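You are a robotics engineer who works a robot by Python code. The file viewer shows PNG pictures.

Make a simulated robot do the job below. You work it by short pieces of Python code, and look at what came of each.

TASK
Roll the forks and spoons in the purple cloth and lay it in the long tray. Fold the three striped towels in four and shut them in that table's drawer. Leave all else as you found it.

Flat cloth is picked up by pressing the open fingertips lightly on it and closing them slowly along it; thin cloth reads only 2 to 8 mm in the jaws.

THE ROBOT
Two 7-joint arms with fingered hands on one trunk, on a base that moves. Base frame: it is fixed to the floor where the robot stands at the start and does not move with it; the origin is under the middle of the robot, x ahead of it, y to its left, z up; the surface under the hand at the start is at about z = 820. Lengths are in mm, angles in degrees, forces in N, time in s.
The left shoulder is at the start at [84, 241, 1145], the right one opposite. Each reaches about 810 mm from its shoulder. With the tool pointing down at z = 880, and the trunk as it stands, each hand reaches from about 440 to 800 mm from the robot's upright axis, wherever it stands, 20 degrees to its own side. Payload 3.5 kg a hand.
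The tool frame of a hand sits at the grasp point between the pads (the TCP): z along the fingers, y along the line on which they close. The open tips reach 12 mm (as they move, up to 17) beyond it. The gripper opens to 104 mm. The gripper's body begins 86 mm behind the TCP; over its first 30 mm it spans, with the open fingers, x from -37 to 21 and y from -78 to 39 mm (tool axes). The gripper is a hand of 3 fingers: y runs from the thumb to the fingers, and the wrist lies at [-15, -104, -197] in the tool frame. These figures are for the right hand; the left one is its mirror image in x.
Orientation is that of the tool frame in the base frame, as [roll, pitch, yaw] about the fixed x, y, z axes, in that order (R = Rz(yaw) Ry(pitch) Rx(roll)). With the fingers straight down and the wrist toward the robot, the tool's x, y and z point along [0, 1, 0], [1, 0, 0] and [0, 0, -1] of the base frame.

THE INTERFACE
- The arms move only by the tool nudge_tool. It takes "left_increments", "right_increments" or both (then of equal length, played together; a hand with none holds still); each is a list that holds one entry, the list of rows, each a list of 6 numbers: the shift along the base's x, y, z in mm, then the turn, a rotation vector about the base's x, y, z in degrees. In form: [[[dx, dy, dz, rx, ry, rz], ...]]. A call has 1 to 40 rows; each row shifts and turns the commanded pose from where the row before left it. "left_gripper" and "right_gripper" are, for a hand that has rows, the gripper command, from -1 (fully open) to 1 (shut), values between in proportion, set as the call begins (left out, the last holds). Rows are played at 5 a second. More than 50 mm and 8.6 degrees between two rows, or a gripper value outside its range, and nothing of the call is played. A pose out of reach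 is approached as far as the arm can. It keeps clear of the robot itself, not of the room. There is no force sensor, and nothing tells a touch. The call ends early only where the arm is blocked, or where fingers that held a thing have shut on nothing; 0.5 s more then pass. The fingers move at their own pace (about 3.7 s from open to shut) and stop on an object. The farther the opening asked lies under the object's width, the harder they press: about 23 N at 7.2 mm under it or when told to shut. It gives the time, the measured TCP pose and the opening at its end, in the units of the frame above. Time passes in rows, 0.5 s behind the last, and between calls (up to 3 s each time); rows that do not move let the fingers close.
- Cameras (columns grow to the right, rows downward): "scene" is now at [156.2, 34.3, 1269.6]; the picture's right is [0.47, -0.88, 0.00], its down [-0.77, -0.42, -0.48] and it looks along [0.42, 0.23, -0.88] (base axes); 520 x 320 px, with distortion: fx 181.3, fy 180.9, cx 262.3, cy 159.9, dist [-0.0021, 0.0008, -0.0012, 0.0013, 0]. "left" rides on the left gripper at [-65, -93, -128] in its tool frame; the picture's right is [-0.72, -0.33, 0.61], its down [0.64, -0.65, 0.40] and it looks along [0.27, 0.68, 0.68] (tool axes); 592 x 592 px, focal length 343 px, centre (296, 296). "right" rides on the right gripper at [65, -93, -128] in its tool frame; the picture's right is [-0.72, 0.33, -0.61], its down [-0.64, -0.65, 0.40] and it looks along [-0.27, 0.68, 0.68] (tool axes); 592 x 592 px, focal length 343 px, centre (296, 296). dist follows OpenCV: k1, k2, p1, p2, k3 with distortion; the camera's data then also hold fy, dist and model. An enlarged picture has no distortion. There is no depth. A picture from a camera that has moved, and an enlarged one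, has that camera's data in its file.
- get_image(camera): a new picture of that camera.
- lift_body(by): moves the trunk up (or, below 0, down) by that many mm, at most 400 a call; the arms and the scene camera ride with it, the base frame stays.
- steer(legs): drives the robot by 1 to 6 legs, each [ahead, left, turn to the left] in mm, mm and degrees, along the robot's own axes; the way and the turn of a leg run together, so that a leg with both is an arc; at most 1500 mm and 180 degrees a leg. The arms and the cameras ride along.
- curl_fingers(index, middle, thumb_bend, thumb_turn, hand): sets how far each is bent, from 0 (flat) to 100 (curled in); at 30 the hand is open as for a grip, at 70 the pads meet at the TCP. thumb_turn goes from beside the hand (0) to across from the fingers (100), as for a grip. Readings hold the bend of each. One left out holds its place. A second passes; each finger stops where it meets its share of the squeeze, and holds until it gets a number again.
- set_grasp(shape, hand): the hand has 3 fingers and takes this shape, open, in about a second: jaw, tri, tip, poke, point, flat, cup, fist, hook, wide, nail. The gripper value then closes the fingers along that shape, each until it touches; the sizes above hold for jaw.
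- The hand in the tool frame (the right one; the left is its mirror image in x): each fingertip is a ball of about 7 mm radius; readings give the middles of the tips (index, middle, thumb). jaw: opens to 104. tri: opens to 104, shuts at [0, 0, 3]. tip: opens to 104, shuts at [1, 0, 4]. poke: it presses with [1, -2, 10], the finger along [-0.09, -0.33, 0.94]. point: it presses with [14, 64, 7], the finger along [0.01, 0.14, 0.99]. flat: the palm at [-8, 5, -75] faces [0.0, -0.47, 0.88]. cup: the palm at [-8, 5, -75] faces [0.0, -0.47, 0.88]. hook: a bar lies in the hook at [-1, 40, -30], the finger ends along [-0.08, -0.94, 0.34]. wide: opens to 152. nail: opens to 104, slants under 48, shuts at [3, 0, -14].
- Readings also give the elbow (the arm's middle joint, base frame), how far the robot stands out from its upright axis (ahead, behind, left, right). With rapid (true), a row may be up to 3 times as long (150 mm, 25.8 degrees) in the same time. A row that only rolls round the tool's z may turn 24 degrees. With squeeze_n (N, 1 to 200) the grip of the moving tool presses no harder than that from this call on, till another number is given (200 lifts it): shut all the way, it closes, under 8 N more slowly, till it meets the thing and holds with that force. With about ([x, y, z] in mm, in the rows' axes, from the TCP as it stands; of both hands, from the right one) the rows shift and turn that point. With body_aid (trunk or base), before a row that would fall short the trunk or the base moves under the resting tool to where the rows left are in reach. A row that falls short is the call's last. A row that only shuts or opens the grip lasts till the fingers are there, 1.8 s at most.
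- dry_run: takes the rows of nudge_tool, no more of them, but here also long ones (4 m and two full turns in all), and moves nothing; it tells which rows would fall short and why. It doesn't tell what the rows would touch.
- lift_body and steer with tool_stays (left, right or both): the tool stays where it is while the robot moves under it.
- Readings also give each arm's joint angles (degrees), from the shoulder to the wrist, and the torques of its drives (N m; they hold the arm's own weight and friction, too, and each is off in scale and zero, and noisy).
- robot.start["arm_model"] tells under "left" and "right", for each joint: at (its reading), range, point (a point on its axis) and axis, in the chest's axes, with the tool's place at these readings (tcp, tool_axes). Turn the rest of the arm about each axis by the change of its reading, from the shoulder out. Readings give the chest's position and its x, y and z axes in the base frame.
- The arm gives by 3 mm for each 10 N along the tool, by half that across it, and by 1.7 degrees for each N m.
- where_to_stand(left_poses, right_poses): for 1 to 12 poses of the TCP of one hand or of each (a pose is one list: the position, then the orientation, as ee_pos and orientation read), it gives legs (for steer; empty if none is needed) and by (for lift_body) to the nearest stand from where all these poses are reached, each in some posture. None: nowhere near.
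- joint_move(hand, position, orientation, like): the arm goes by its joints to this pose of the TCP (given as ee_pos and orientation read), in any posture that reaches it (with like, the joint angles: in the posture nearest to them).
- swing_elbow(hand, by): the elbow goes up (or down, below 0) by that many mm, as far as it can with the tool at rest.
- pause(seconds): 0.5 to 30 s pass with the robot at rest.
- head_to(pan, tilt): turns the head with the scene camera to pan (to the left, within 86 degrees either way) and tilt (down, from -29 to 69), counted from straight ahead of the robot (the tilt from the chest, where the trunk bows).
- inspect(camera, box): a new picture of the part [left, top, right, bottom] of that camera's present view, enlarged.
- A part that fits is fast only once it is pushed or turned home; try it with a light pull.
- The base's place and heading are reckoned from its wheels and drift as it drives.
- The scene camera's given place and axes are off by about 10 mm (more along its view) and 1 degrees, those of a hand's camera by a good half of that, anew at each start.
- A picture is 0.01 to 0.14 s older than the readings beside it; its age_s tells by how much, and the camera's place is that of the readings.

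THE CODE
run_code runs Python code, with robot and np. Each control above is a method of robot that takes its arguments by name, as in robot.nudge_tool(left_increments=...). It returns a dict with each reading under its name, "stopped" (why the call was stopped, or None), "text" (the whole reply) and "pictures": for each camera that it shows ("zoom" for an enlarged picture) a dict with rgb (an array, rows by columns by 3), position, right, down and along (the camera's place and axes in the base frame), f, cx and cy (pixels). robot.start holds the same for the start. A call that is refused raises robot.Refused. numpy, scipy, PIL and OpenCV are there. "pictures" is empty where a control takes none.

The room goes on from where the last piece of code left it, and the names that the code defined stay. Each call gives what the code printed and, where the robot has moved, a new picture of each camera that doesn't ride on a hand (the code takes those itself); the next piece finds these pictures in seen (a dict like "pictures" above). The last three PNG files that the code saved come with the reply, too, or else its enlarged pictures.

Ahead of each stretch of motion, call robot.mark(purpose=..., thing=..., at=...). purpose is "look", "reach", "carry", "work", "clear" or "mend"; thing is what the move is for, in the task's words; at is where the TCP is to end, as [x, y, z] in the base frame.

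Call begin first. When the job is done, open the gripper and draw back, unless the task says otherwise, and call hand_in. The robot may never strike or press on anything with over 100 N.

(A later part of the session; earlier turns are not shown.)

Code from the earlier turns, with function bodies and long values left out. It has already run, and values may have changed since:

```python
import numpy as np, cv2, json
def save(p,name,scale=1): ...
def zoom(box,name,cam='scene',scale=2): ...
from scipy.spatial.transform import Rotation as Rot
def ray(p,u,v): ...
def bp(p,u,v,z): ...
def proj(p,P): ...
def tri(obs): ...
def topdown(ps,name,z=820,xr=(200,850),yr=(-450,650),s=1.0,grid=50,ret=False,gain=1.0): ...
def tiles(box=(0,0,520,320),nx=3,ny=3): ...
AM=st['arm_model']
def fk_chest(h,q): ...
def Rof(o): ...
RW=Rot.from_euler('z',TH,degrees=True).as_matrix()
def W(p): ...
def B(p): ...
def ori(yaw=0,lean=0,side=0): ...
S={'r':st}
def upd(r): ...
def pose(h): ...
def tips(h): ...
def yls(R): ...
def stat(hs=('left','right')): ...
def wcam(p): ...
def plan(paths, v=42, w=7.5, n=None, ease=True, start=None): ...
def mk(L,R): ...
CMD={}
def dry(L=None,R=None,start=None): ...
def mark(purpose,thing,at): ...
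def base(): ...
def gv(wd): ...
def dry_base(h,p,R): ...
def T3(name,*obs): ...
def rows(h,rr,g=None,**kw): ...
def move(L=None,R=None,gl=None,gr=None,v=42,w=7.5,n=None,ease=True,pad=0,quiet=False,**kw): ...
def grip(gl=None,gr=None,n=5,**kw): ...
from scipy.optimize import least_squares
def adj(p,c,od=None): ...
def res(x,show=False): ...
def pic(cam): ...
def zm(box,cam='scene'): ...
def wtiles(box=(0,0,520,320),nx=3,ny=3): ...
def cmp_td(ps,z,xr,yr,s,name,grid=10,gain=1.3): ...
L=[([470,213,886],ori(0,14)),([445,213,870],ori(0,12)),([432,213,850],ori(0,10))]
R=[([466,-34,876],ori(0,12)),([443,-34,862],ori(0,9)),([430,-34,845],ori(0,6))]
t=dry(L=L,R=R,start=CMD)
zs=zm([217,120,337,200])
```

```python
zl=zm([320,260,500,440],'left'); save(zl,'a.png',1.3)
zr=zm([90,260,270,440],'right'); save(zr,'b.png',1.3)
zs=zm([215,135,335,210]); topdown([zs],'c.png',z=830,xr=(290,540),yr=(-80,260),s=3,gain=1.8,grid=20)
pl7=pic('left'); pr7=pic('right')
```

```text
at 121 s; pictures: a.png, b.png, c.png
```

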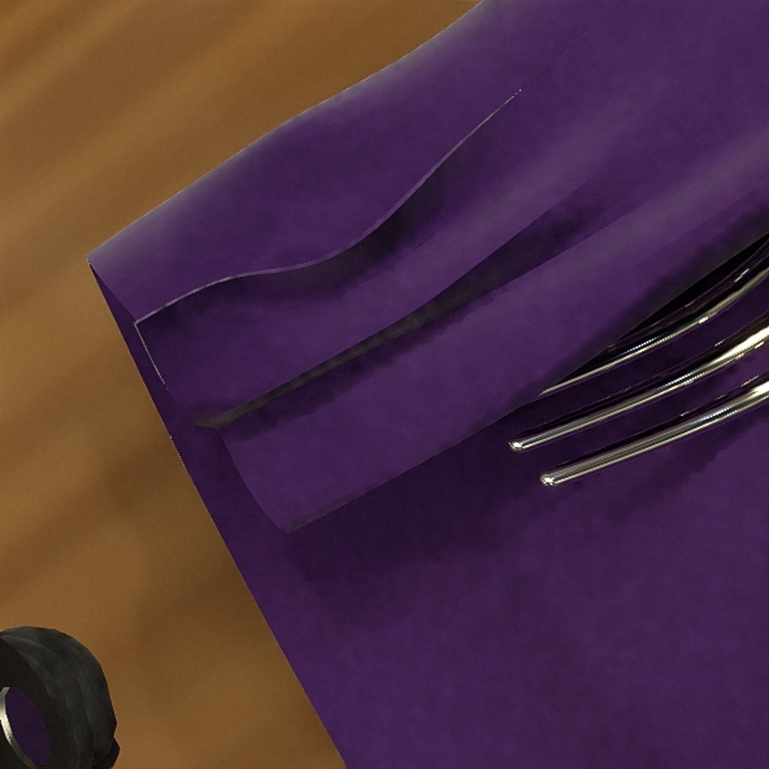

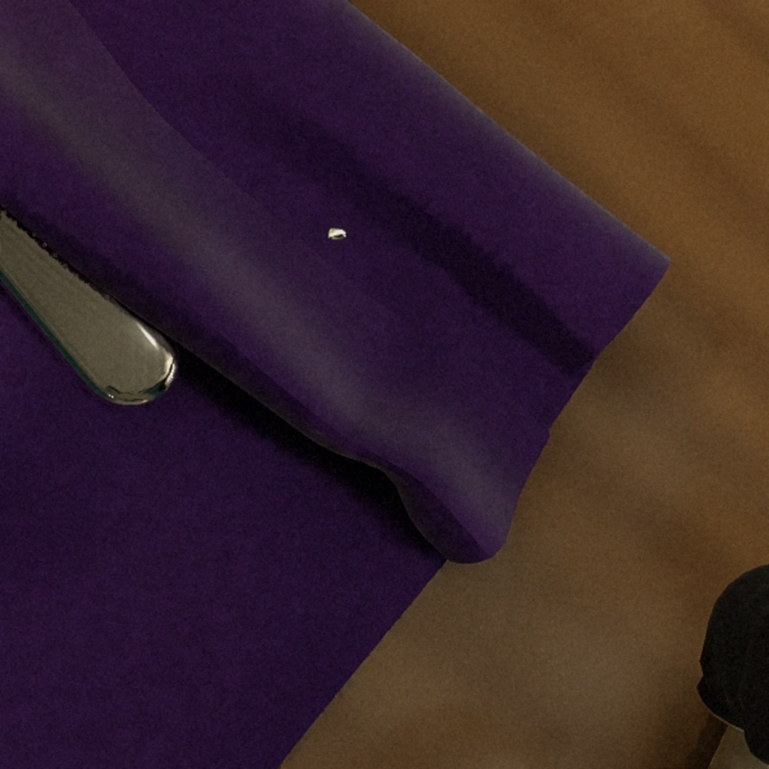

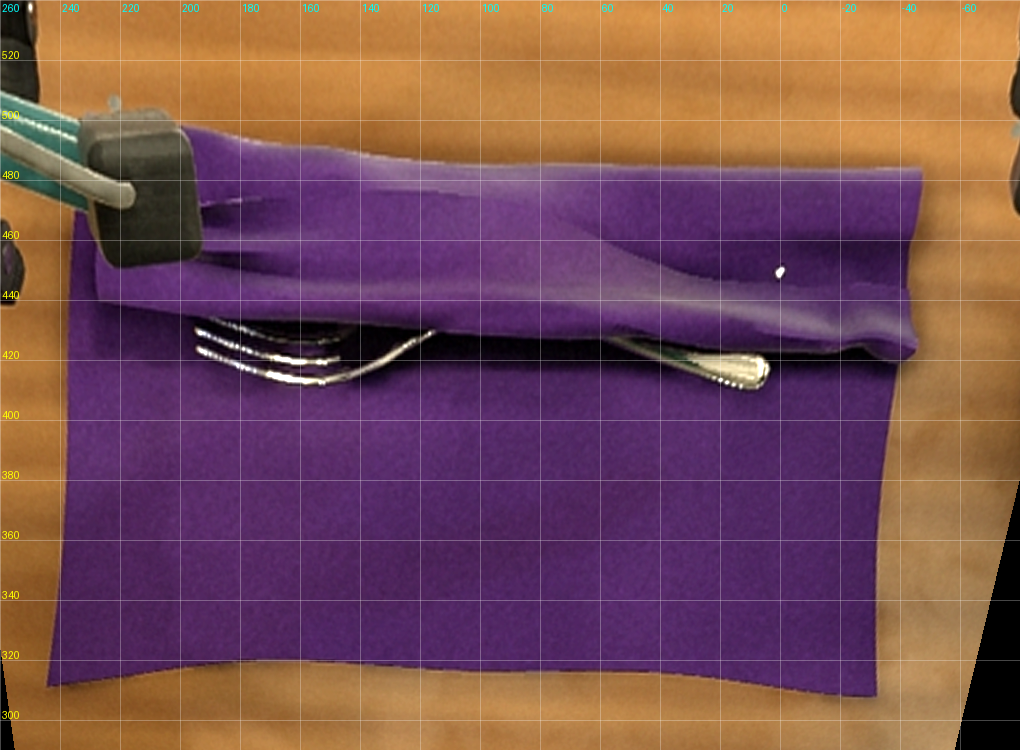

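```python
def chest():
    r=S['r']; return W(r['chest position']), RW.T@np.array(r['chest axes']).T
def fkw(h,q,ch=None):
    c,C=ch or chest(); P,R,pts,ax=fk_chest(h,q); return c+C@P, C@R, c+pts@C.T, ax@C.T
def ik(h,p,R,q0,ch=None,wq=0.02):
    rg=np.array(AM[h]['range']); q0=np.array(q0,float)
    def f(q):
        P,Q,_,_=fkw(h,q,ch); return np.r_[P-p,np.degrees(Rot.from_matrix(Q@R.T).as_rotvec())*3,(q-q0)*wq]
    s=least_squares(f,np.clip(q0,rg[:,0]+1,rg[:,1]-1),bounds=(rg[:,0],rg[:,1])); return s.x,np.linalg.norm(s.fun[:6])
for h in('left','right'): print(fkw(h,S['r'][h+'_joint angles'])[0],pose(h)[0])
qR=np.array(S['r']['right_joint angles'])
qa,e=ik('right',np.array([420,-80,990.]),ori(0,2),qR); print(np.round(qa),e)
for yaw in(60,90):
    qb,e=ik('right',np.array([345,-20,960.]),ori(yaw),[60,45,-50,125,80,-80,0]); print(yaw,np.round(qb),e)
    for t in np.linspace(0,1,9):
        P,Q,pts,_=fkw('right',qa+(qb-qa)*t); print(np.round(P),np.round(Q[:,2],2),np.round(pts[5]),np.round(P+Q@[65,-93,-128]))
dry(L=[([380,225,900],ori(-45)),([331,208,860],ori(-90)),([331,208,829],None),([380,208,930],None),([500,208,850],None)],start=CMD)
```

```text
[424.71635978 239.97172575 905.07869265] [424.28460953 239.86108504 904.8       ]
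[424.47253834 -58.29728814 905.87600042] [424.30678321 -57.9444883  905.6       ]
[ 100.   58.  -81.  134. -122.   86. -105.] 0.004316749902118385
60 [ 61.  54. -42. 135.  78. -79.   9.] 0.0036439442650208153
[420. -80. 990.] [ 0.03  0.   -1.  ] [ 309.  -95. 1183.] [ 323.  -15. 1115.]
[ 344.   34. 1001.] [-0.32  0.54 -0.78] [ 308.  -95. 1181.] [ 305.   11. 1166.]
[ 291.  109. 1087.] [-0.49  0.85 -0.17] [ 308.  -95. 1178.] [ 324.    3. 1217.]
[ 302.  127. 1194.] [-0.25  0.84  0.48] [ 308.  -96. 1175.] [ 368.  -27. 1230.]
[ 372.   99. 1255.] [0.31 0.58 0.75] [ 307.  -99. 1172.] [ 403.  -58. 1193.]
[ 454.   54. 1232.] [0.84 0.28 0.46] [ 307. -102. 1169.] [ 401.  -72. 1129.]
[ 491.   18. 1139.] [ 0.98  0.1  -0.18] [ 307. -106. 1165.] [ 358.  -71. 1079.]
[ 450.   -2. 1029.] [ 0.63  0.04 -0.78] [ 306. -112. 1161.] [ 295.  -66. 1066.]
[345. -20. 960.] [-0.  0. -1.] [ 306. -118. 1157.] [ 242.  -68. 1088.]
90 [ 63.  49. -42. 123.  96. -84. -26.] 0.007024362354569378
[420. -80. 990.] [ 0.03  0.   -1.  ] [ 309.  -95. 1183.] [ 323.  -15. 1115.]
[ 345.   37. 1004.] [-0.35  0.52 -0.78] [ 315.  -94. 1183.] [ 306.   11. 1169.]
[ 299.  113. 1100.] [-0.53  0.83 -0.15] [ 321.  -94. 1181.] [ 329.    2. 1227.]
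[ 326.  125. 1216.] [-0.29  0.81  0.52] [ 328.  -96. 1180.] [ 383.  -33. 1247.]
[ 417.   87. 1272.] [0.3  0.52 0.8 ] [ 335.  -98. 1177.] [ 432.  -72. 1210.]
[ 509.   35. 1229.] [0.84 0.21 0.5 ] [ 341. -102. 1174.] [ 442.  -94. 1139.]
[ 535.    2. 1116.] [ 0.98  0.03 -0.17] [ 348. -108. 1169.] [ 402.  -98. 1078.]
[ 470.   -8. 1006.] [ 0.62  0.01 -0.78] [ 354. -115. 1164.] [ 335.  -98. 1061.]
[345. -20. 960.] [ 0.  0. -1.] [ 360. -124. 1157.] [ 280. -113. 1088.]
every row is in reach
left fingertips at the last pose, as now bent (base frame): [[440.0, 289.0, 846.0], [457.0, 292.0, 846.0], [435.0, 338.0, 847.0]]
at 121 s; pictures: scene
```

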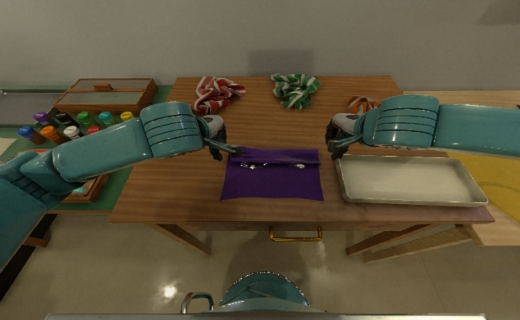

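```python
def eul(R): return [float(x) for x in Rot.from_matrix(RW@R).as_euler('xyz',degrees=True)]
mark('reach','purple cloth',[326,4,829])
r=move(L=[([380,240,900],ori(-40)),([335,225,880],ori(-90,0.6))],R=[([415,-70,945],ori(12)),([400,-80,960],ori(30))],gl=gv(40),gr=gv(40))
qb,e=ik('right',np.array([335,-20,935.]),ori(90),[60,45,-50,120,85,-80,-25]); print(np.round(qb),e)
try:
    r=upd(robot.joint_move(hand='right',position=[float(x) for x in B([335,-20,935])],orientation=eul(ori(90)),like=[float(x) for x in qb])); CMD['right']=None; stat()
except robot.Refused as ex: print(ex)
```

```text
t 124.9 stopped None
left [334.4 225.2 880.4] [-89.9   0.6   0.1] w 40.3 q [69.9, 49.8, -68.8, 123.5, 86.5, -63.0, -23.3] elbow [ 225.  581. 1046.] tau [8.65, 2.72, 8.06, 2.49, 0.38, 0.38, -0.03]
right [400.  -79.9 960.2] [30.1 -0.   0. ] w 39.7 q [96.2, 67.9, -82.8, 132.1, -110.8, 63.3, -141.5] elbow [ 170. -382. 1140.] tau [7.76, 0.68, 6.01, 0.25, -0.35, -0.65, 0.05]
[ 60.  51. -44. 125.  94. -80. -27.] 0.0022725566828757193
t 129.6 stopped None
left [334.7 225.5 880.1] [-89.9   0.6   0.1] w 40.3 q [69.8, 49.8, -68.8, 123.4, 86.5, -63.0, -23.4] elbow [ 224.  581. 1046.] tau [8.98, 1.73, 8.05, 2.71, 0.3, 0.34, 0.06]
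right [334.9 -20.2 935. ] [89.9  0.1  0.1] w 39.7 q [59.3, 51.1, -43.4, 124.9, 93.4, -80.6, -27.2] elbow [ 199. -335. 1028.] tau [9.04, 3.05, 5.54, 1.27, 0.29, 0.31, 0.07]
at 130 s; pictures: scene
```

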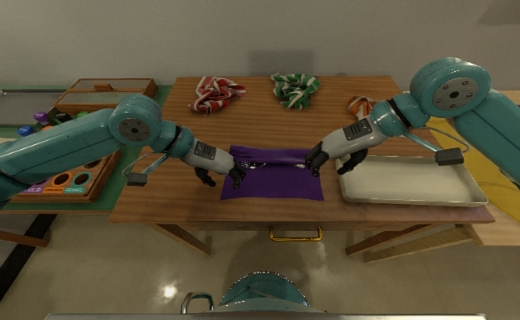

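```python
r=move(L=[([331,210,850],None),([331,208,838],None),([331,208,828.5],None)],R=[([327,0,862],ori(90,0.6)),([326,4,838],None),([326,4,828.5],None)],v=20,n=8); print(tips('left'),tips('right'))
r=move(L=[([331,196,829],None)],R=[([326,16,829],None)],gl=1,gr=1,n=7,ease=False,pad=2); print(r['left_fingertips'],r['right_fingertips'])
zl=zm([200,250,440,490],'left'); save(zl,'b.png',1.0)
zr=zm([152,250,392,490],'right'); save(zr,'c.png',1.0)
zs=zm([212,135,340,215]); save(zs,'a.png',2)
```

```text
t 131.7 stopped None
left [330.9 208.  831.7] [-89.9   0.5   0.3] w 40.9 q [65.9, 46.5, -73.8, 120.4, 79.2, -58.2, -23.4] elbow [ 226.  567. 1024.] tau [7.53, 1.81, 4.78, 2.71, -0.05, -0.05, 0.04]
right [325.9   4.8 832.3] [89.9  0.4 -0.3] w 40.3 q [47.4, 48.0, -51.0, 122.2, 79.0, -70.3, -32.7] elbow [ 176. -323.  983.] tau [5.29, 4.42, 2.71, 1.31, -0.36, -0.04, -0.03]
[[324.96547604 181.20890568 827.30181773]
 [341.4632943  181.14119411 827.78906306]
 [331.56457671 236.82886276 828.05164782]] [[320.03496421  32.06275657 828.35915161]
 [336.23453441  32.23378026 828.54536664]
 [325.33461625 -23.25290908 829.10132552]]
t 134.0 stopped None
left [330.1 195.7 833.3] [-89.9   0.5   0.2] w 0.0 q [66.3, 44.3, -74.1, 120.1, 77.8, -58.8, -21.3] elbow [ 233.  558. 1021.] tau [7.45, 1.65, 4.51, 2.41, -0.18, 0.21, 0.0]
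right [325.9  16.2 833.6] [89.9  0.2 -0.4] w 0.0 q [48.2, 46.0, -51.8, 122.2, 77.4, -71.0, -30.7] elbow [ 183. -314.  979.] tau [4.47, 3.45, 2.41, 1.59, -0.14, 0.17, -0.11]
[[-6.8, 0.6, 3.5], [11.2, 1.2, 3.2], [0.3, -11.2, 4.8]] [[5.0, 1.3, 3.9], [-11.5, -0.1, 3.5], [-0.8, -10.2, 4.1]]
at 135 s; pictures: scene, b.png, c.png, a.png
```

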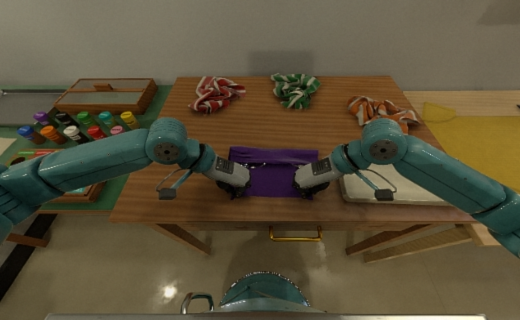

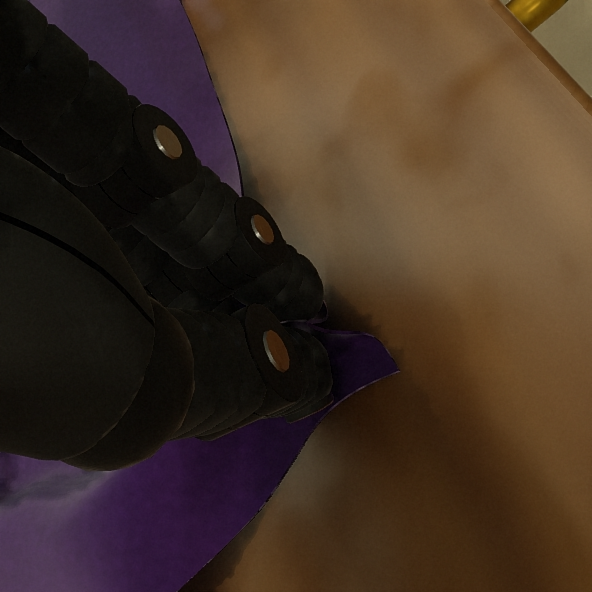

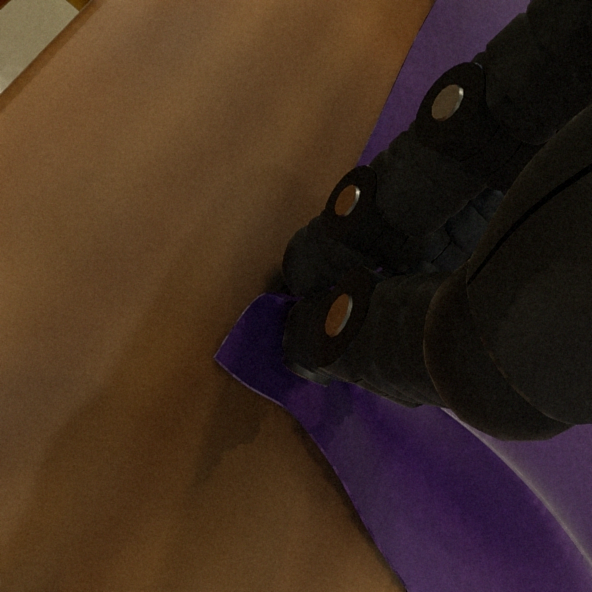

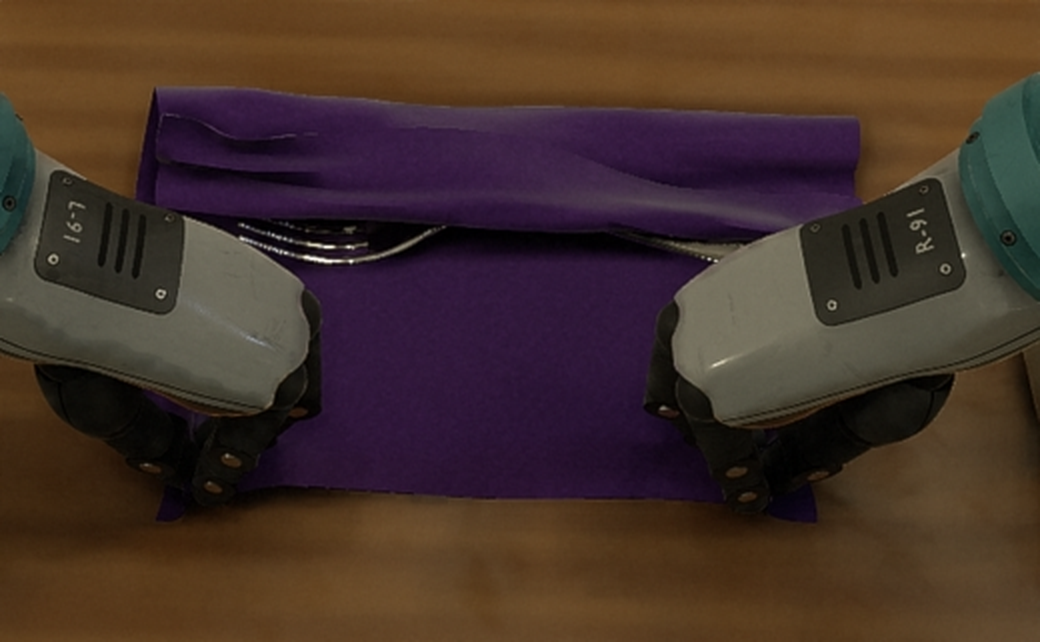

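```python
def Ry(d): return Rot.from_euler('y',d,degrees=True).as_matrix()
def Rx(d): return Rot.from_euler('x',d,degrees=True).as_matrix()
def Rz(d): return Rot.from_euler('z',d,degrees=True).as_matrix()
oL,oR=ori(-90,0.6),ori(90,0.6)
L=[([337,198,858],oL),([365,200,895],Ry(6)@oL),([400,200,918],Ry(12)@oL),([432,200,926],Ry(18)@oL)]
R=[([333,14,858],oR),([362,10,895],Ry(6)@oR),([398,8,918],Ry(12)@oR),([430,6,926],Ry(18)@oR)]
t=dry(L=L+[([480,198,900],Ry(28)@oL),([508,198,845],Ry(35)@oL)],R=R+[([480,4,900],Ry(28)@oR),([505,2,840],Ry(35)@oR)],start=CMD)
mark('work','purple cloth',[505,198,845])
r=move(L=L,R=R,v=18); print(r['left_fingertips'],r['right_fingertips'])
zs=zm([212,115,340,200]); save(zs,'a.png',2)
save(pic('left'),'b.png',1.5); save(pic('right'),'c.png',1.5)
```

```text
left hand would fall short: row 7 (row 7: the arm is stretched; short by 42.0 mm and 4.0 degrees; the last pose is in reach with the trunk moved by -200.0 mm; with body_aid the robot looks for a place from which the rows are in reach)
right hand would fall short: row 7 (row 7: the arm is stretched; short by 44.0 mm and 4.0 degrees; the last pose is in reach with the trunk moved by -150.0 mm; with body_aid the robot looks for a place from which the rows are in reach)
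left fingertips at the last pose, as now bent (base frame): [[444.0, 305.0, 847.0], [458.0, 308.0, 836.0], [447.0, 316.0, 841.0]]
right fingertips at the last pose, as now bent (base frame): [[485.0, 113.0, 841.0], [500.0, 115.0, 829.0], [492.0, 105.0, 836.0]]
t 137.3 stopped None
left [431.5 199.1 927.5] [-89.8   0.7 -18.1] w 0.0 q [80.7, 28.5, -65.5, 80.7, 107.5, -82.8, -35.6] elbow [ 299.  488. 1064.] tau [13.34, 1.85, 8.13, 2.48, 0.2, -0.35, 0.01]
right [430.2   7.1 926.7] [89.9  0.7 18. ] w 0.0 q [71.4, 29.5, -49.1, 81.8, 99.5, -94.5, -37.7] elbow [ 279. -244. 1030.] tau [13.56, 2.91, 5.51, 2.2, 0.1, -0.62, -0.09]
[[-6.7, -0.2, 2.9], [11.4, -0.6, 3.9], [0.9, -9.5, 4.2]] [[5.0, 1.3, 3.9], [-13.0, -1.5, 4.6], [-1.7, -8.9, 3.4]]
at 138 s; pictures: scene, a.png, b.png, c.png
```

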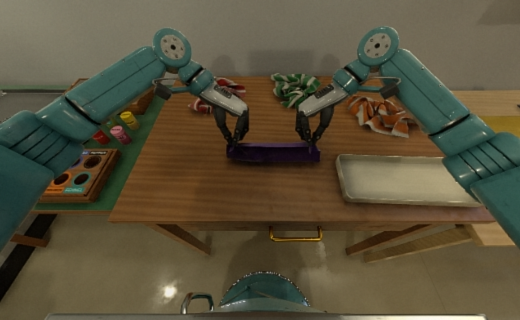

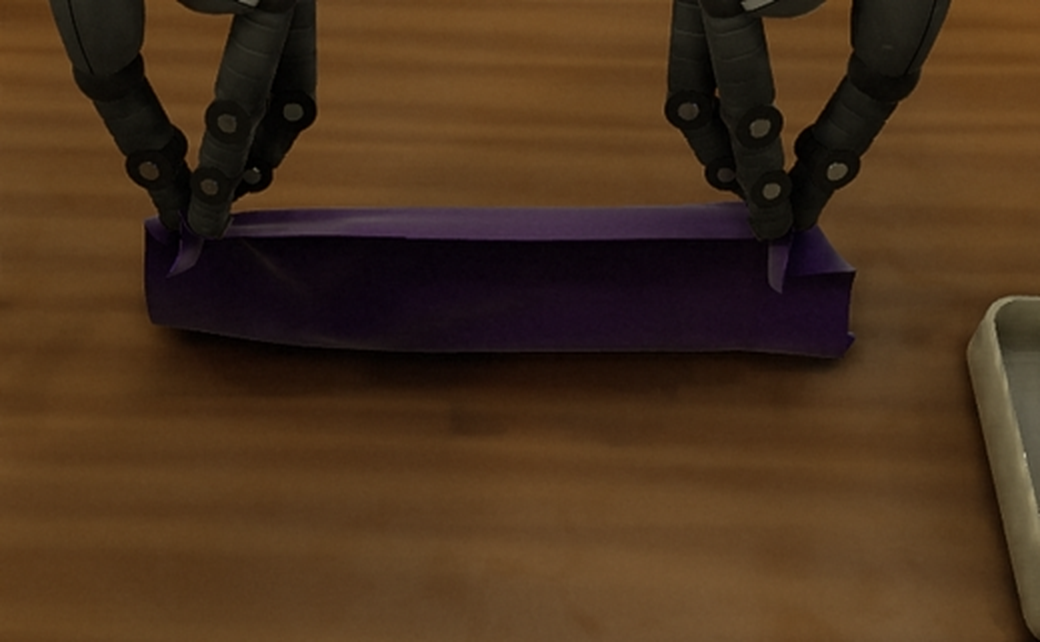

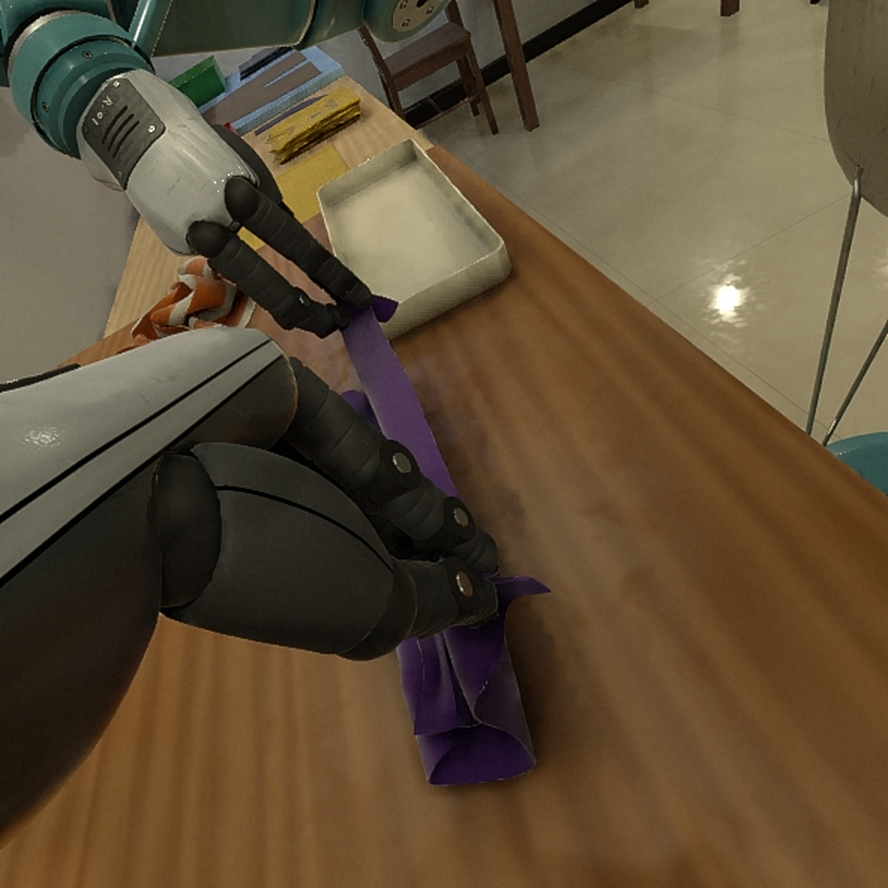

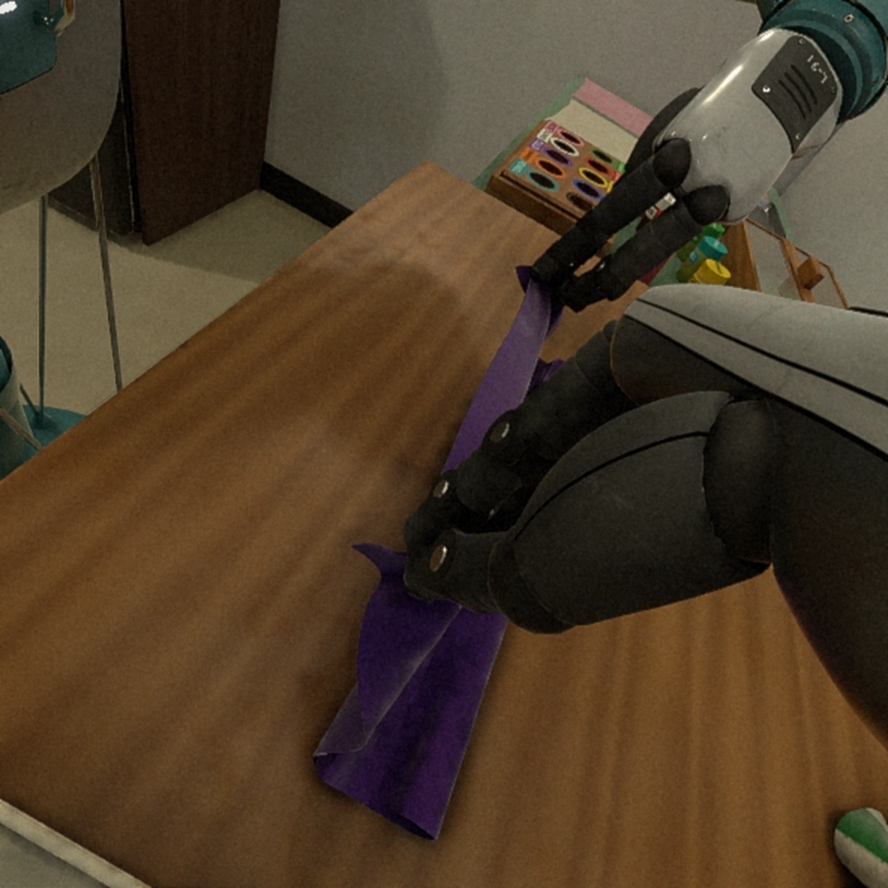

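```python
pl7=pic('left'); pr7=pic('right')
for u,v in((428,783),(535,770)): print(bp(pl7,u/1.5,v/1.5,826))
for u,v in((314,755),(437,838)): print(bp(pr7,u/1.5,v/1.5,826))
zl=zm([240,400,390,550],'left'); save(zl,'b.png',1.3)
zr=zm([190,400,360,570],'right'); save(zr,'c.png',1.3)
for tilt in(18,22): dry(L=[([480,198,900],Ry(tilt)@oL),([515,198,845],Ry(tilt)@oL)],R=[([480,4,900],Ry(tilt)@oR),([515,2,840],Ry(tilt)@oR)],start=CMD)
```

```text
[496.11496278 224.50478769 826.        ]
[451.15723504 238.24367746 826.        ]
[430.83650362 -42.37883591 826.        ]
[487.60450658 -48.60881042 826.        ]
every row is in reach
left fingertips at the last pose, as now bent (base frame): [[451.0, 305.0, 845.0], [467.0, 310.0, 838.0], [455.0, 317.0, 841.0]]
right fingertips at the last pose, as now bent (base frame): [[495.0, 116.0, 838.0], [513.0, 118.0, 832.0], [503.0, 108.0, 836.0]]
left hand would fall short: row 3 (row 3: the arm is stretched; short by 4.0 mm and 0.0 degrees; the last pose is in reach with the trunk moved by -100.0 mm; with body_aid the robot looks for a place from which the rows are in reach)
right hand would fall short: row 3 (row 3: the arm is stretched; short by 5.0 mm and 0.0 degrees; the last pose is in reach with the trunk moved by -100.0 mm; with body_aid the robot looks for a place from which the rows are in reach)
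left fingertips at the last pose, as now bent (base frame): [[451.0, 305.0, 845.0], [466.0, 310.0, 838.0], [455.0, 317.0, 841.0]]
right fingertips at the last pose, as now bent (base frame): [[495.0, 116.0, 839.0], [512.0, 118.0, 832.0], [503.0, 108.0, 836.0]]
at 138 s; pictures: scene, b.png, c.png
```

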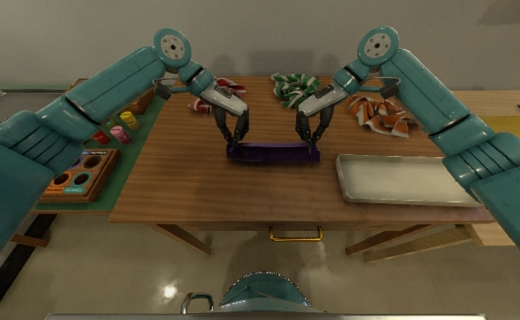

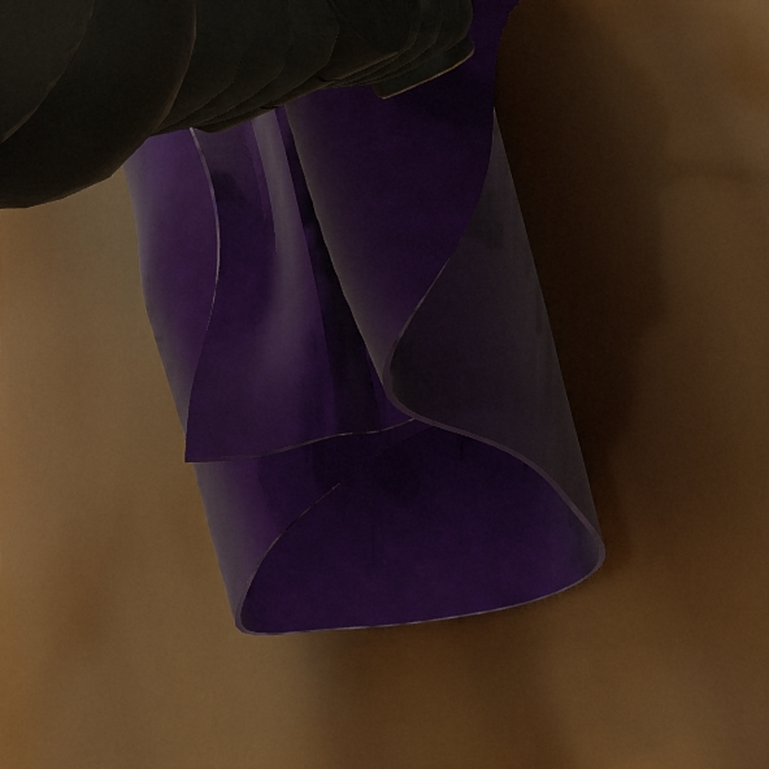

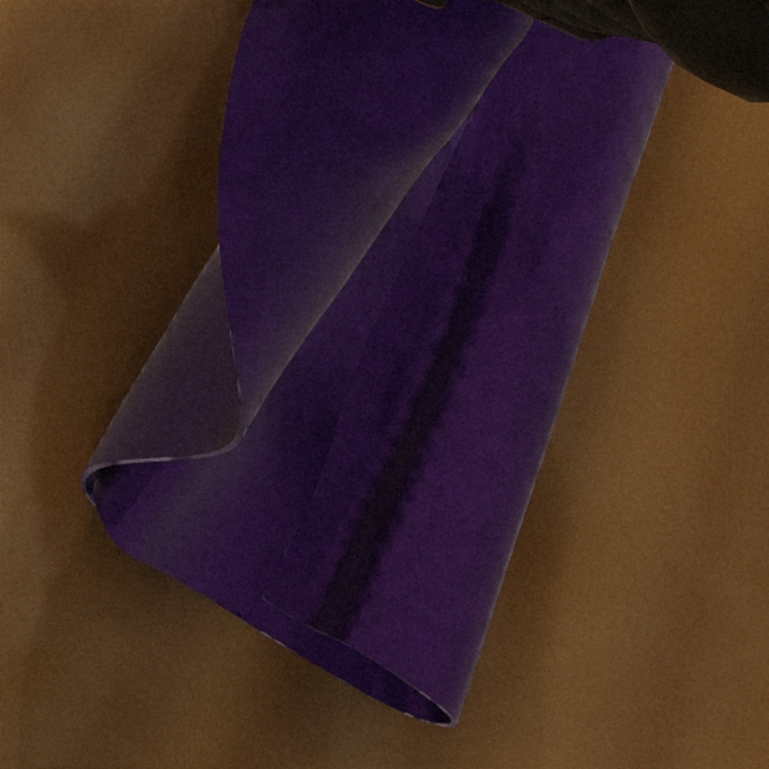

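```python
L=[([475,200,908],Ry(19)@oL),([505,202,875],Ry(19)@oL),([515,203,846],Ry(19)@oL)]
R=[([472,3,908],Ry(19)@oR),([503,0,872],Ry(19)@oR),([513,-1,842],Ry(19)@oR)]
r=move(L=L,R=R,v=16); print(r['left_fingertips'],r['right_fingertips'])
zs=zm([212,115,340,200]); save(zs,'a.png',2)
pl7=pic('left'); pr7=pic('right'); save(pl7,'b.png',1.5); save(pr7,'c.png',1.5)
```

```text
t 140.6 stopped None
left [514.1 201.2 847.9] [-89.8   0.8 -19. ] w 0.0 q [82.7, 7.8, -67.6, 30.4, 106.0, -87.5, -65.8] elbow [ 325.  382. 1066.] tau [14.9, 2.51, 3.52, 2.35, -0.38, -0.57, -0.06]
right [512.3   1.4 842.9] [90.   0.7 19. ] w 0.0 q [78.7, 11.2, -52.9, 31.7, 92.9, -94.3, -69.0] elbow [ 317. -150. 1052.] tau [16.15, 3.13, 2.85, 2.13, -0.4, -0.67, -0.13]
[[-6.6, 0.9, 3.8], [10.7, -4.2, 2.5], [2.2, -8.0, 3.9]] [[5.0, 1.3, 3.9], [-13.0, -1.5, 4.6], [-0.8, -8.7, 3.4]]
at 141 s; pictures: scene, a.png, b.png, c.png
```

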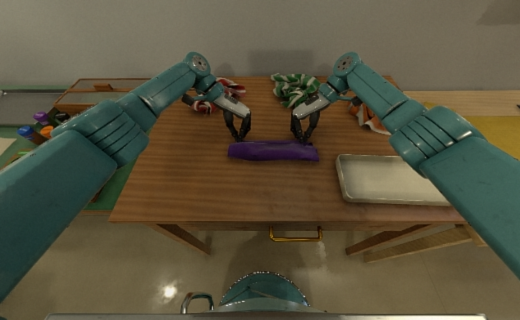

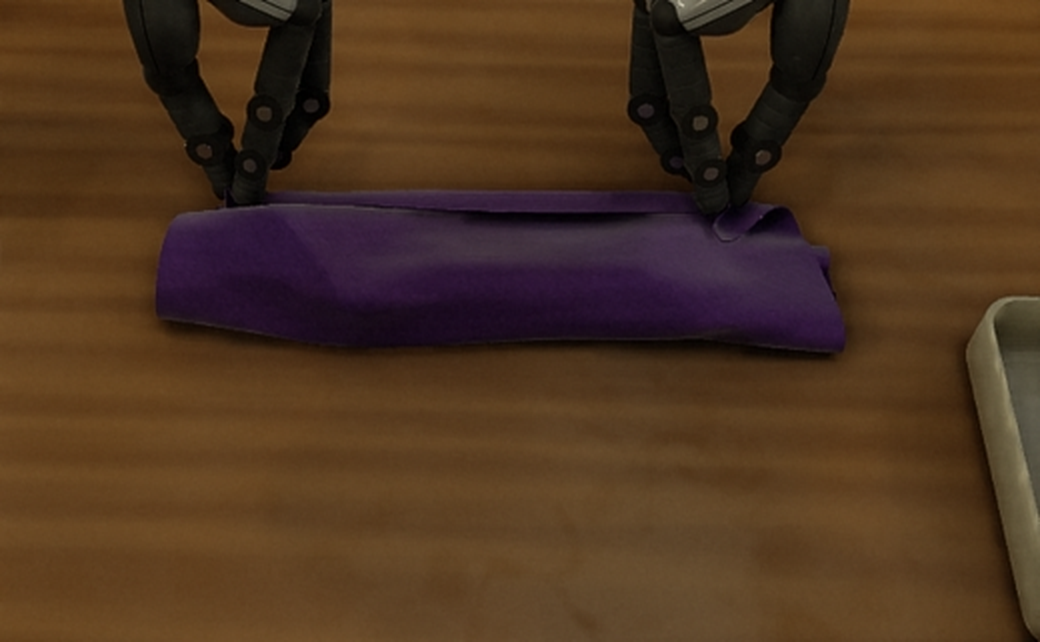

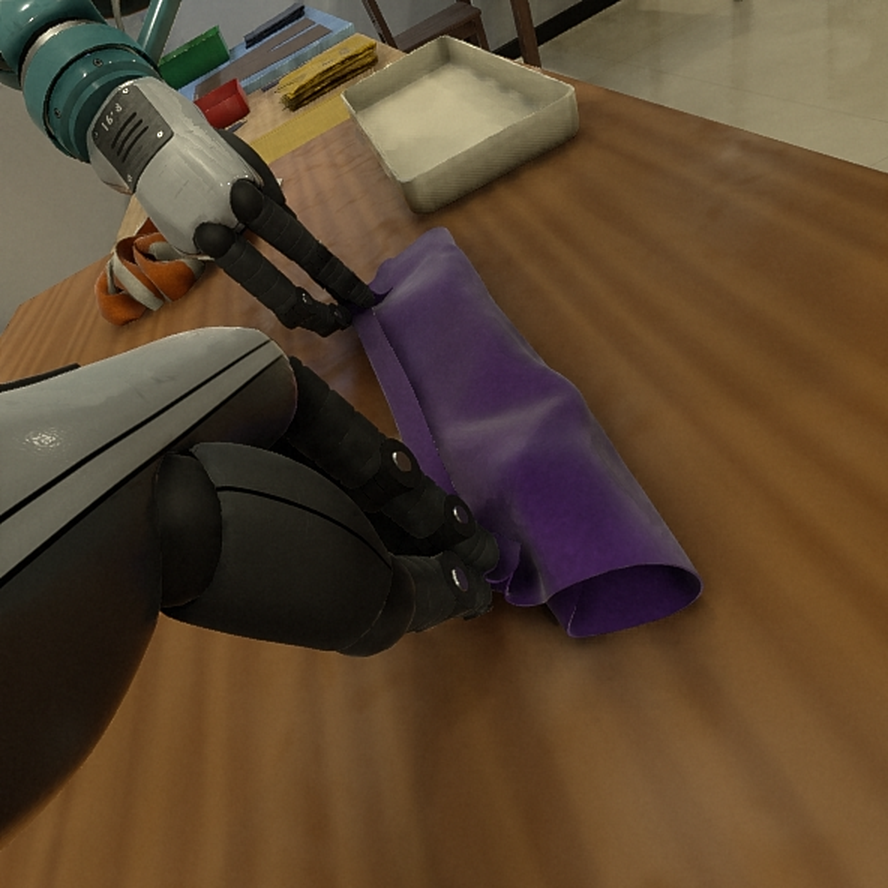

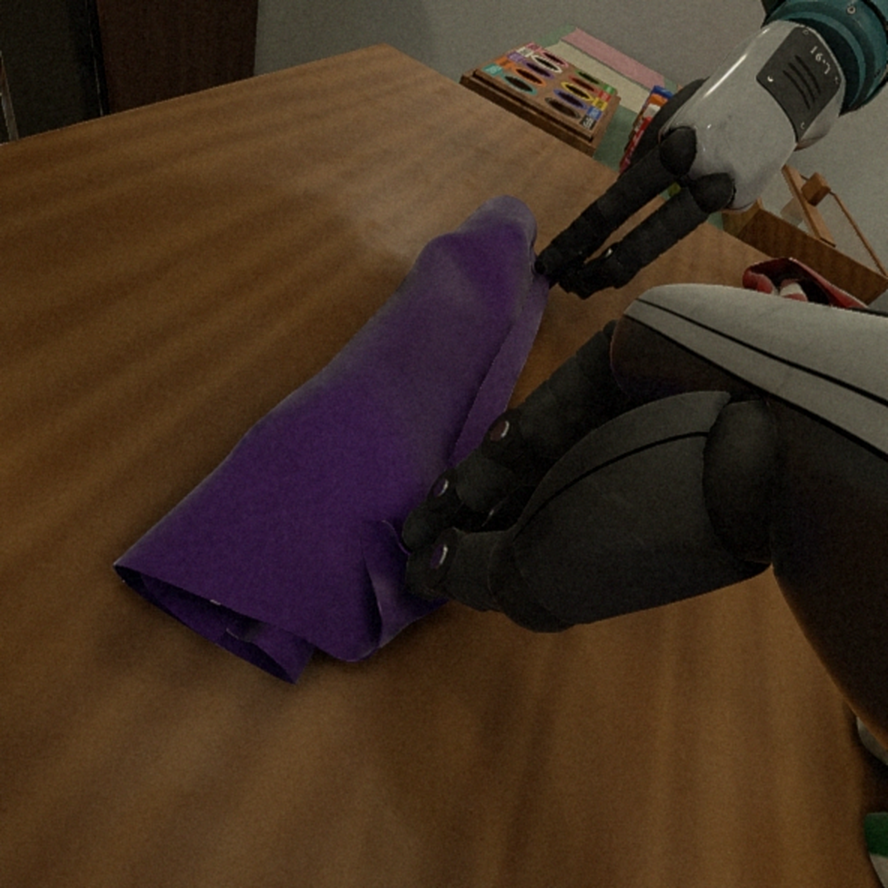

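```python
r=move(L=[([514,204,838],Ry(15)@oL)],R=[([511,-2,837],Ry(15)@oR)],n=2,quiet=True)
mark('clear','purple cloth',[480,300,920])
r=grip(gl=gv(26),gr=gv(26),n=1)
r=move(L=[([530,208,842],Ry(10)@oL),([530,225,880],ori(-85)),([470,300,925],ori(-70))],R=[([528,-6,841],Ry(10)@oR),([528,-10,880],ori(80)),([480,-20,915],ori(45))],v=28)
zs=zm([212,115,340,200]); save(zs,'a.png',2)
pl7=pic('left'); pr7=pic('right'); save(pl7,'b.png',1.5); save(pr7,'c.png',1.5)
```

```text
t 144.9 stopped None
left [469.2 299.9 925.2] [-69.7  -0.1   0.1] w 25.8 q [79.6, 50.4, -66.3, 100.4, 93.4, -65.7, -25.3] elbow [ 237.  583. 1082.] tau [11.24, 1.47, 9.09, 1.85, 0.44, 0.25, -0.03]
right [480.2 -19.8 914.9] [45.2 -0.1 -0.3] w 26.4 q [65.9, 42.3, -51.1, 108.1, 64.3, -73.5, 7.9] elbow [ 236. -300. 1026.] tau [11.15, 2.6, 6.31, 2.63, -0.15, 0.46, 0.06]
at 145 s; pictures: scene, a.png, b.png, c.png
```

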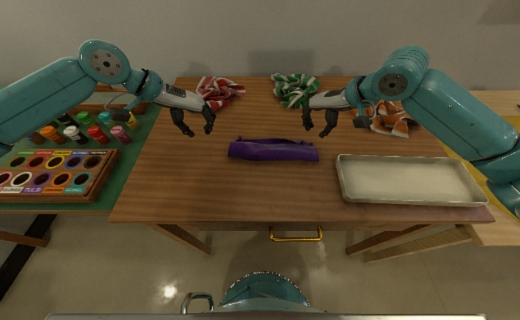

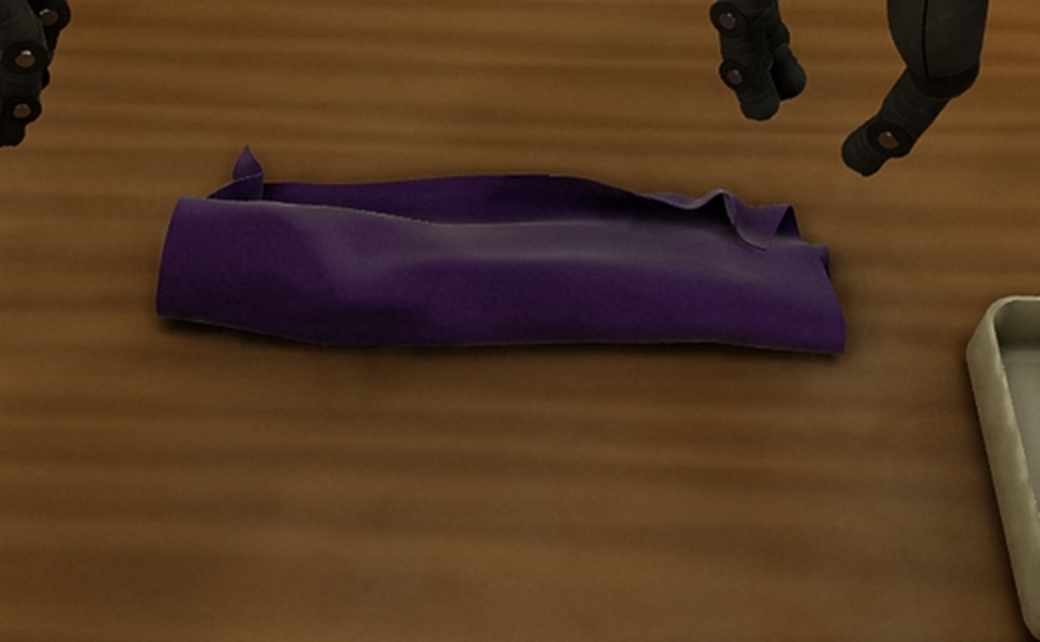

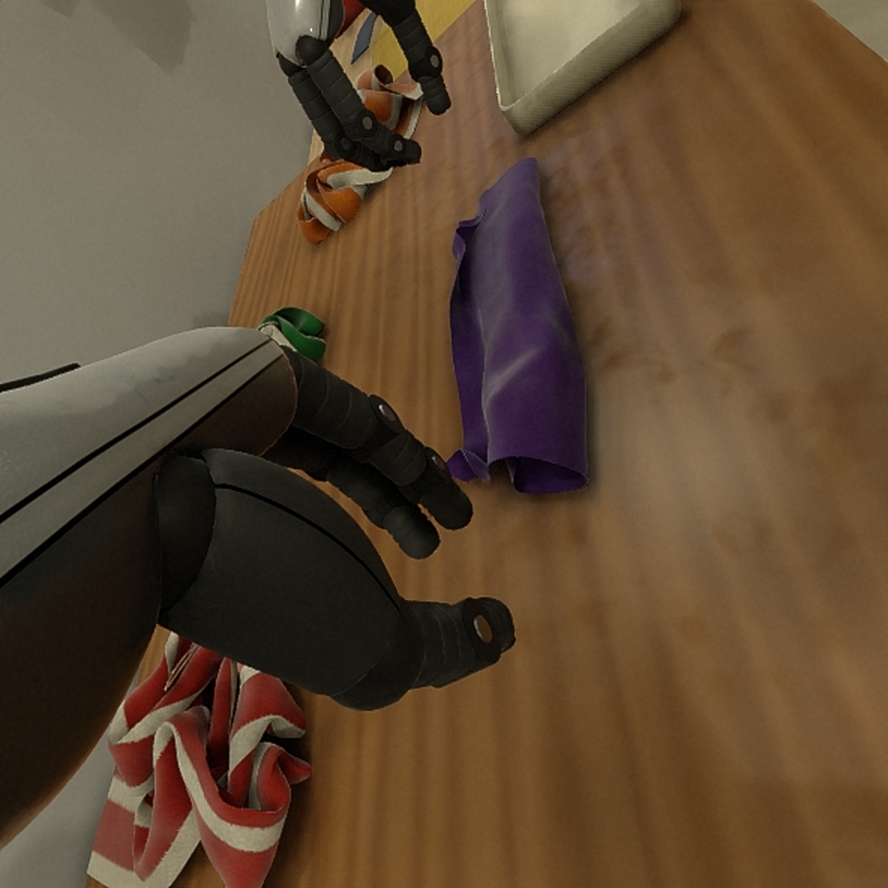

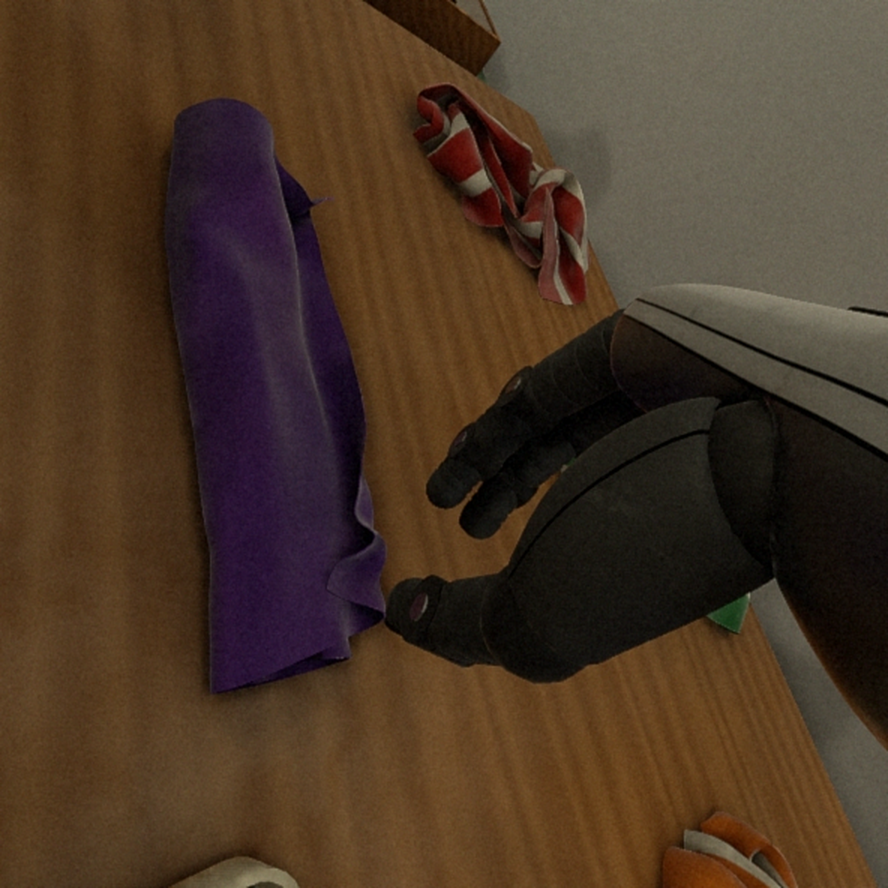

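```python
cmp_td([pl7,pr7,zs],830,(400,560),(-70,260),1.2,'a.png',grid=20,gain=1.7)
zt=zm([325,135,505,225]); save(zt,'b.png',2)
topdown([zt],'c.png',z=860,xr=(260,500),yr=(-480,-40),s=2.4,grid=20)
```

```text
at 145 s; pictures: a.png, b.png, c.png
```

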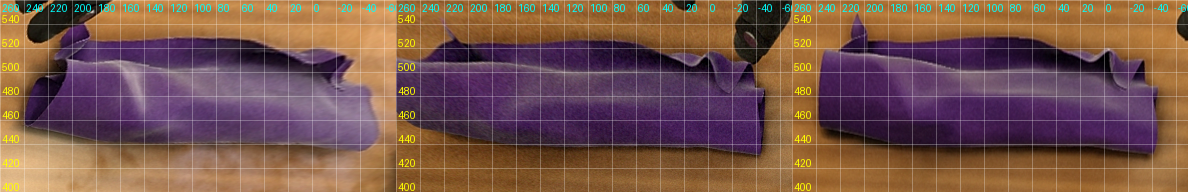

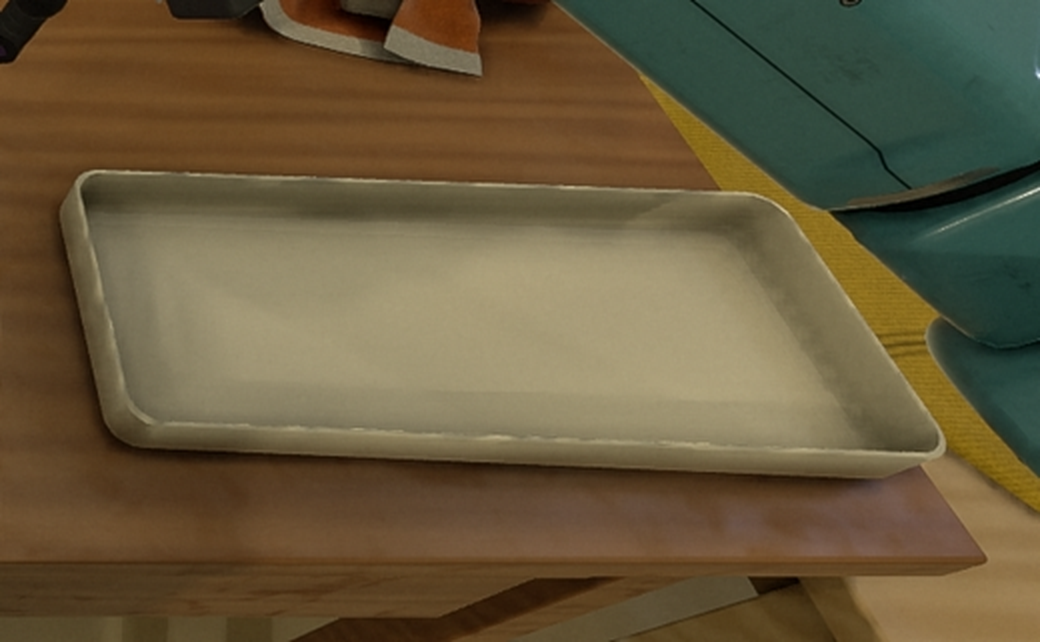

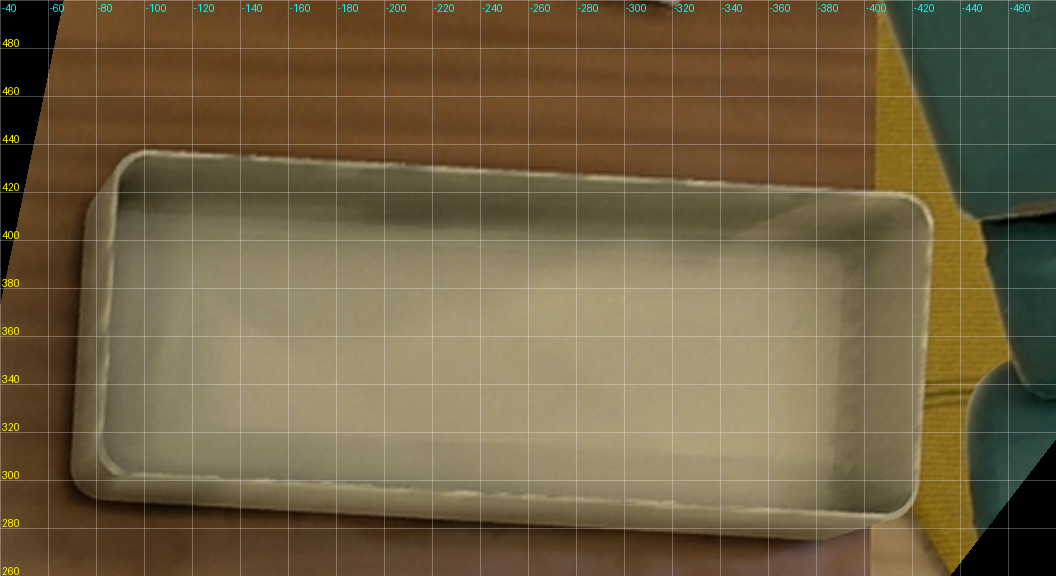

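```python
mark('reach','purple cloth roll',[468,106,834])
r=move(R=[([470,70,895],ori(12,1)),([468,106,868],ori(-3.5,1)),([468,106,834],None)],L=[([460,330,930],ori(-70))],gr=gv(64),v=26); print(tips('right'))
r=grip(gr=1,n=11,squeeze_n=20); stat(['right']); print(r['right_fingertips'])
zs=zm([212,115,340,200]); save(zs,'a.png',2)
pl7=pic('left'); pr7=pic('right'); save(pl7,'b.png',1.5); save(pr7,'c.png',1.5)
```

```text
t 147.1 stopped None
left [459.2 329.9 931. ] [-69.8  -0.1   0. ] w 25.8 q [78.7, 55.4, -64.5, 102.1, 96.5, -66.8, -28.5] elbow [ 217.  601. 1087.] tau [10.37, 2.77, 9.24, 1.91, 0.36, 0.35, 0.02]
right [468.1 106.1 833.5] [-3.4  0.9 -0.2] w 62.6 q [60.7, 13.4, -67.2, 102.6, 16.1, -96.9, 70.6] elbow [ 269. -158.  964.] tau [11.25, -1.49, 5.82, 3.52, -0.48, 0.16, -0.01]
[[507.4752562  109.6840425  830.59243991]
 [505.97263584  92.74236629 830.34396621]
 [428.57305383 108.55858139 829.77647556]]
t 152.1 stopped None
right [467.9 106.  834. ] [-3.3  0.9 -0.3] w 0.0 q [60.7, 13.5, -67.2, 102.7, 16.2, -96.9, 70.5] elbow [ 269. -158.  964.] tau [11.24, -1.38, 5.22, 3.61, -0.49, 0.13, 0.05]
[[6.6, 1.7, 4.2], [-9.5, 4.5, 5.2], [-2.0, -12.8, 2.9]]
at 153 s; pictures: scene, a.png, b.png, c.png
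```

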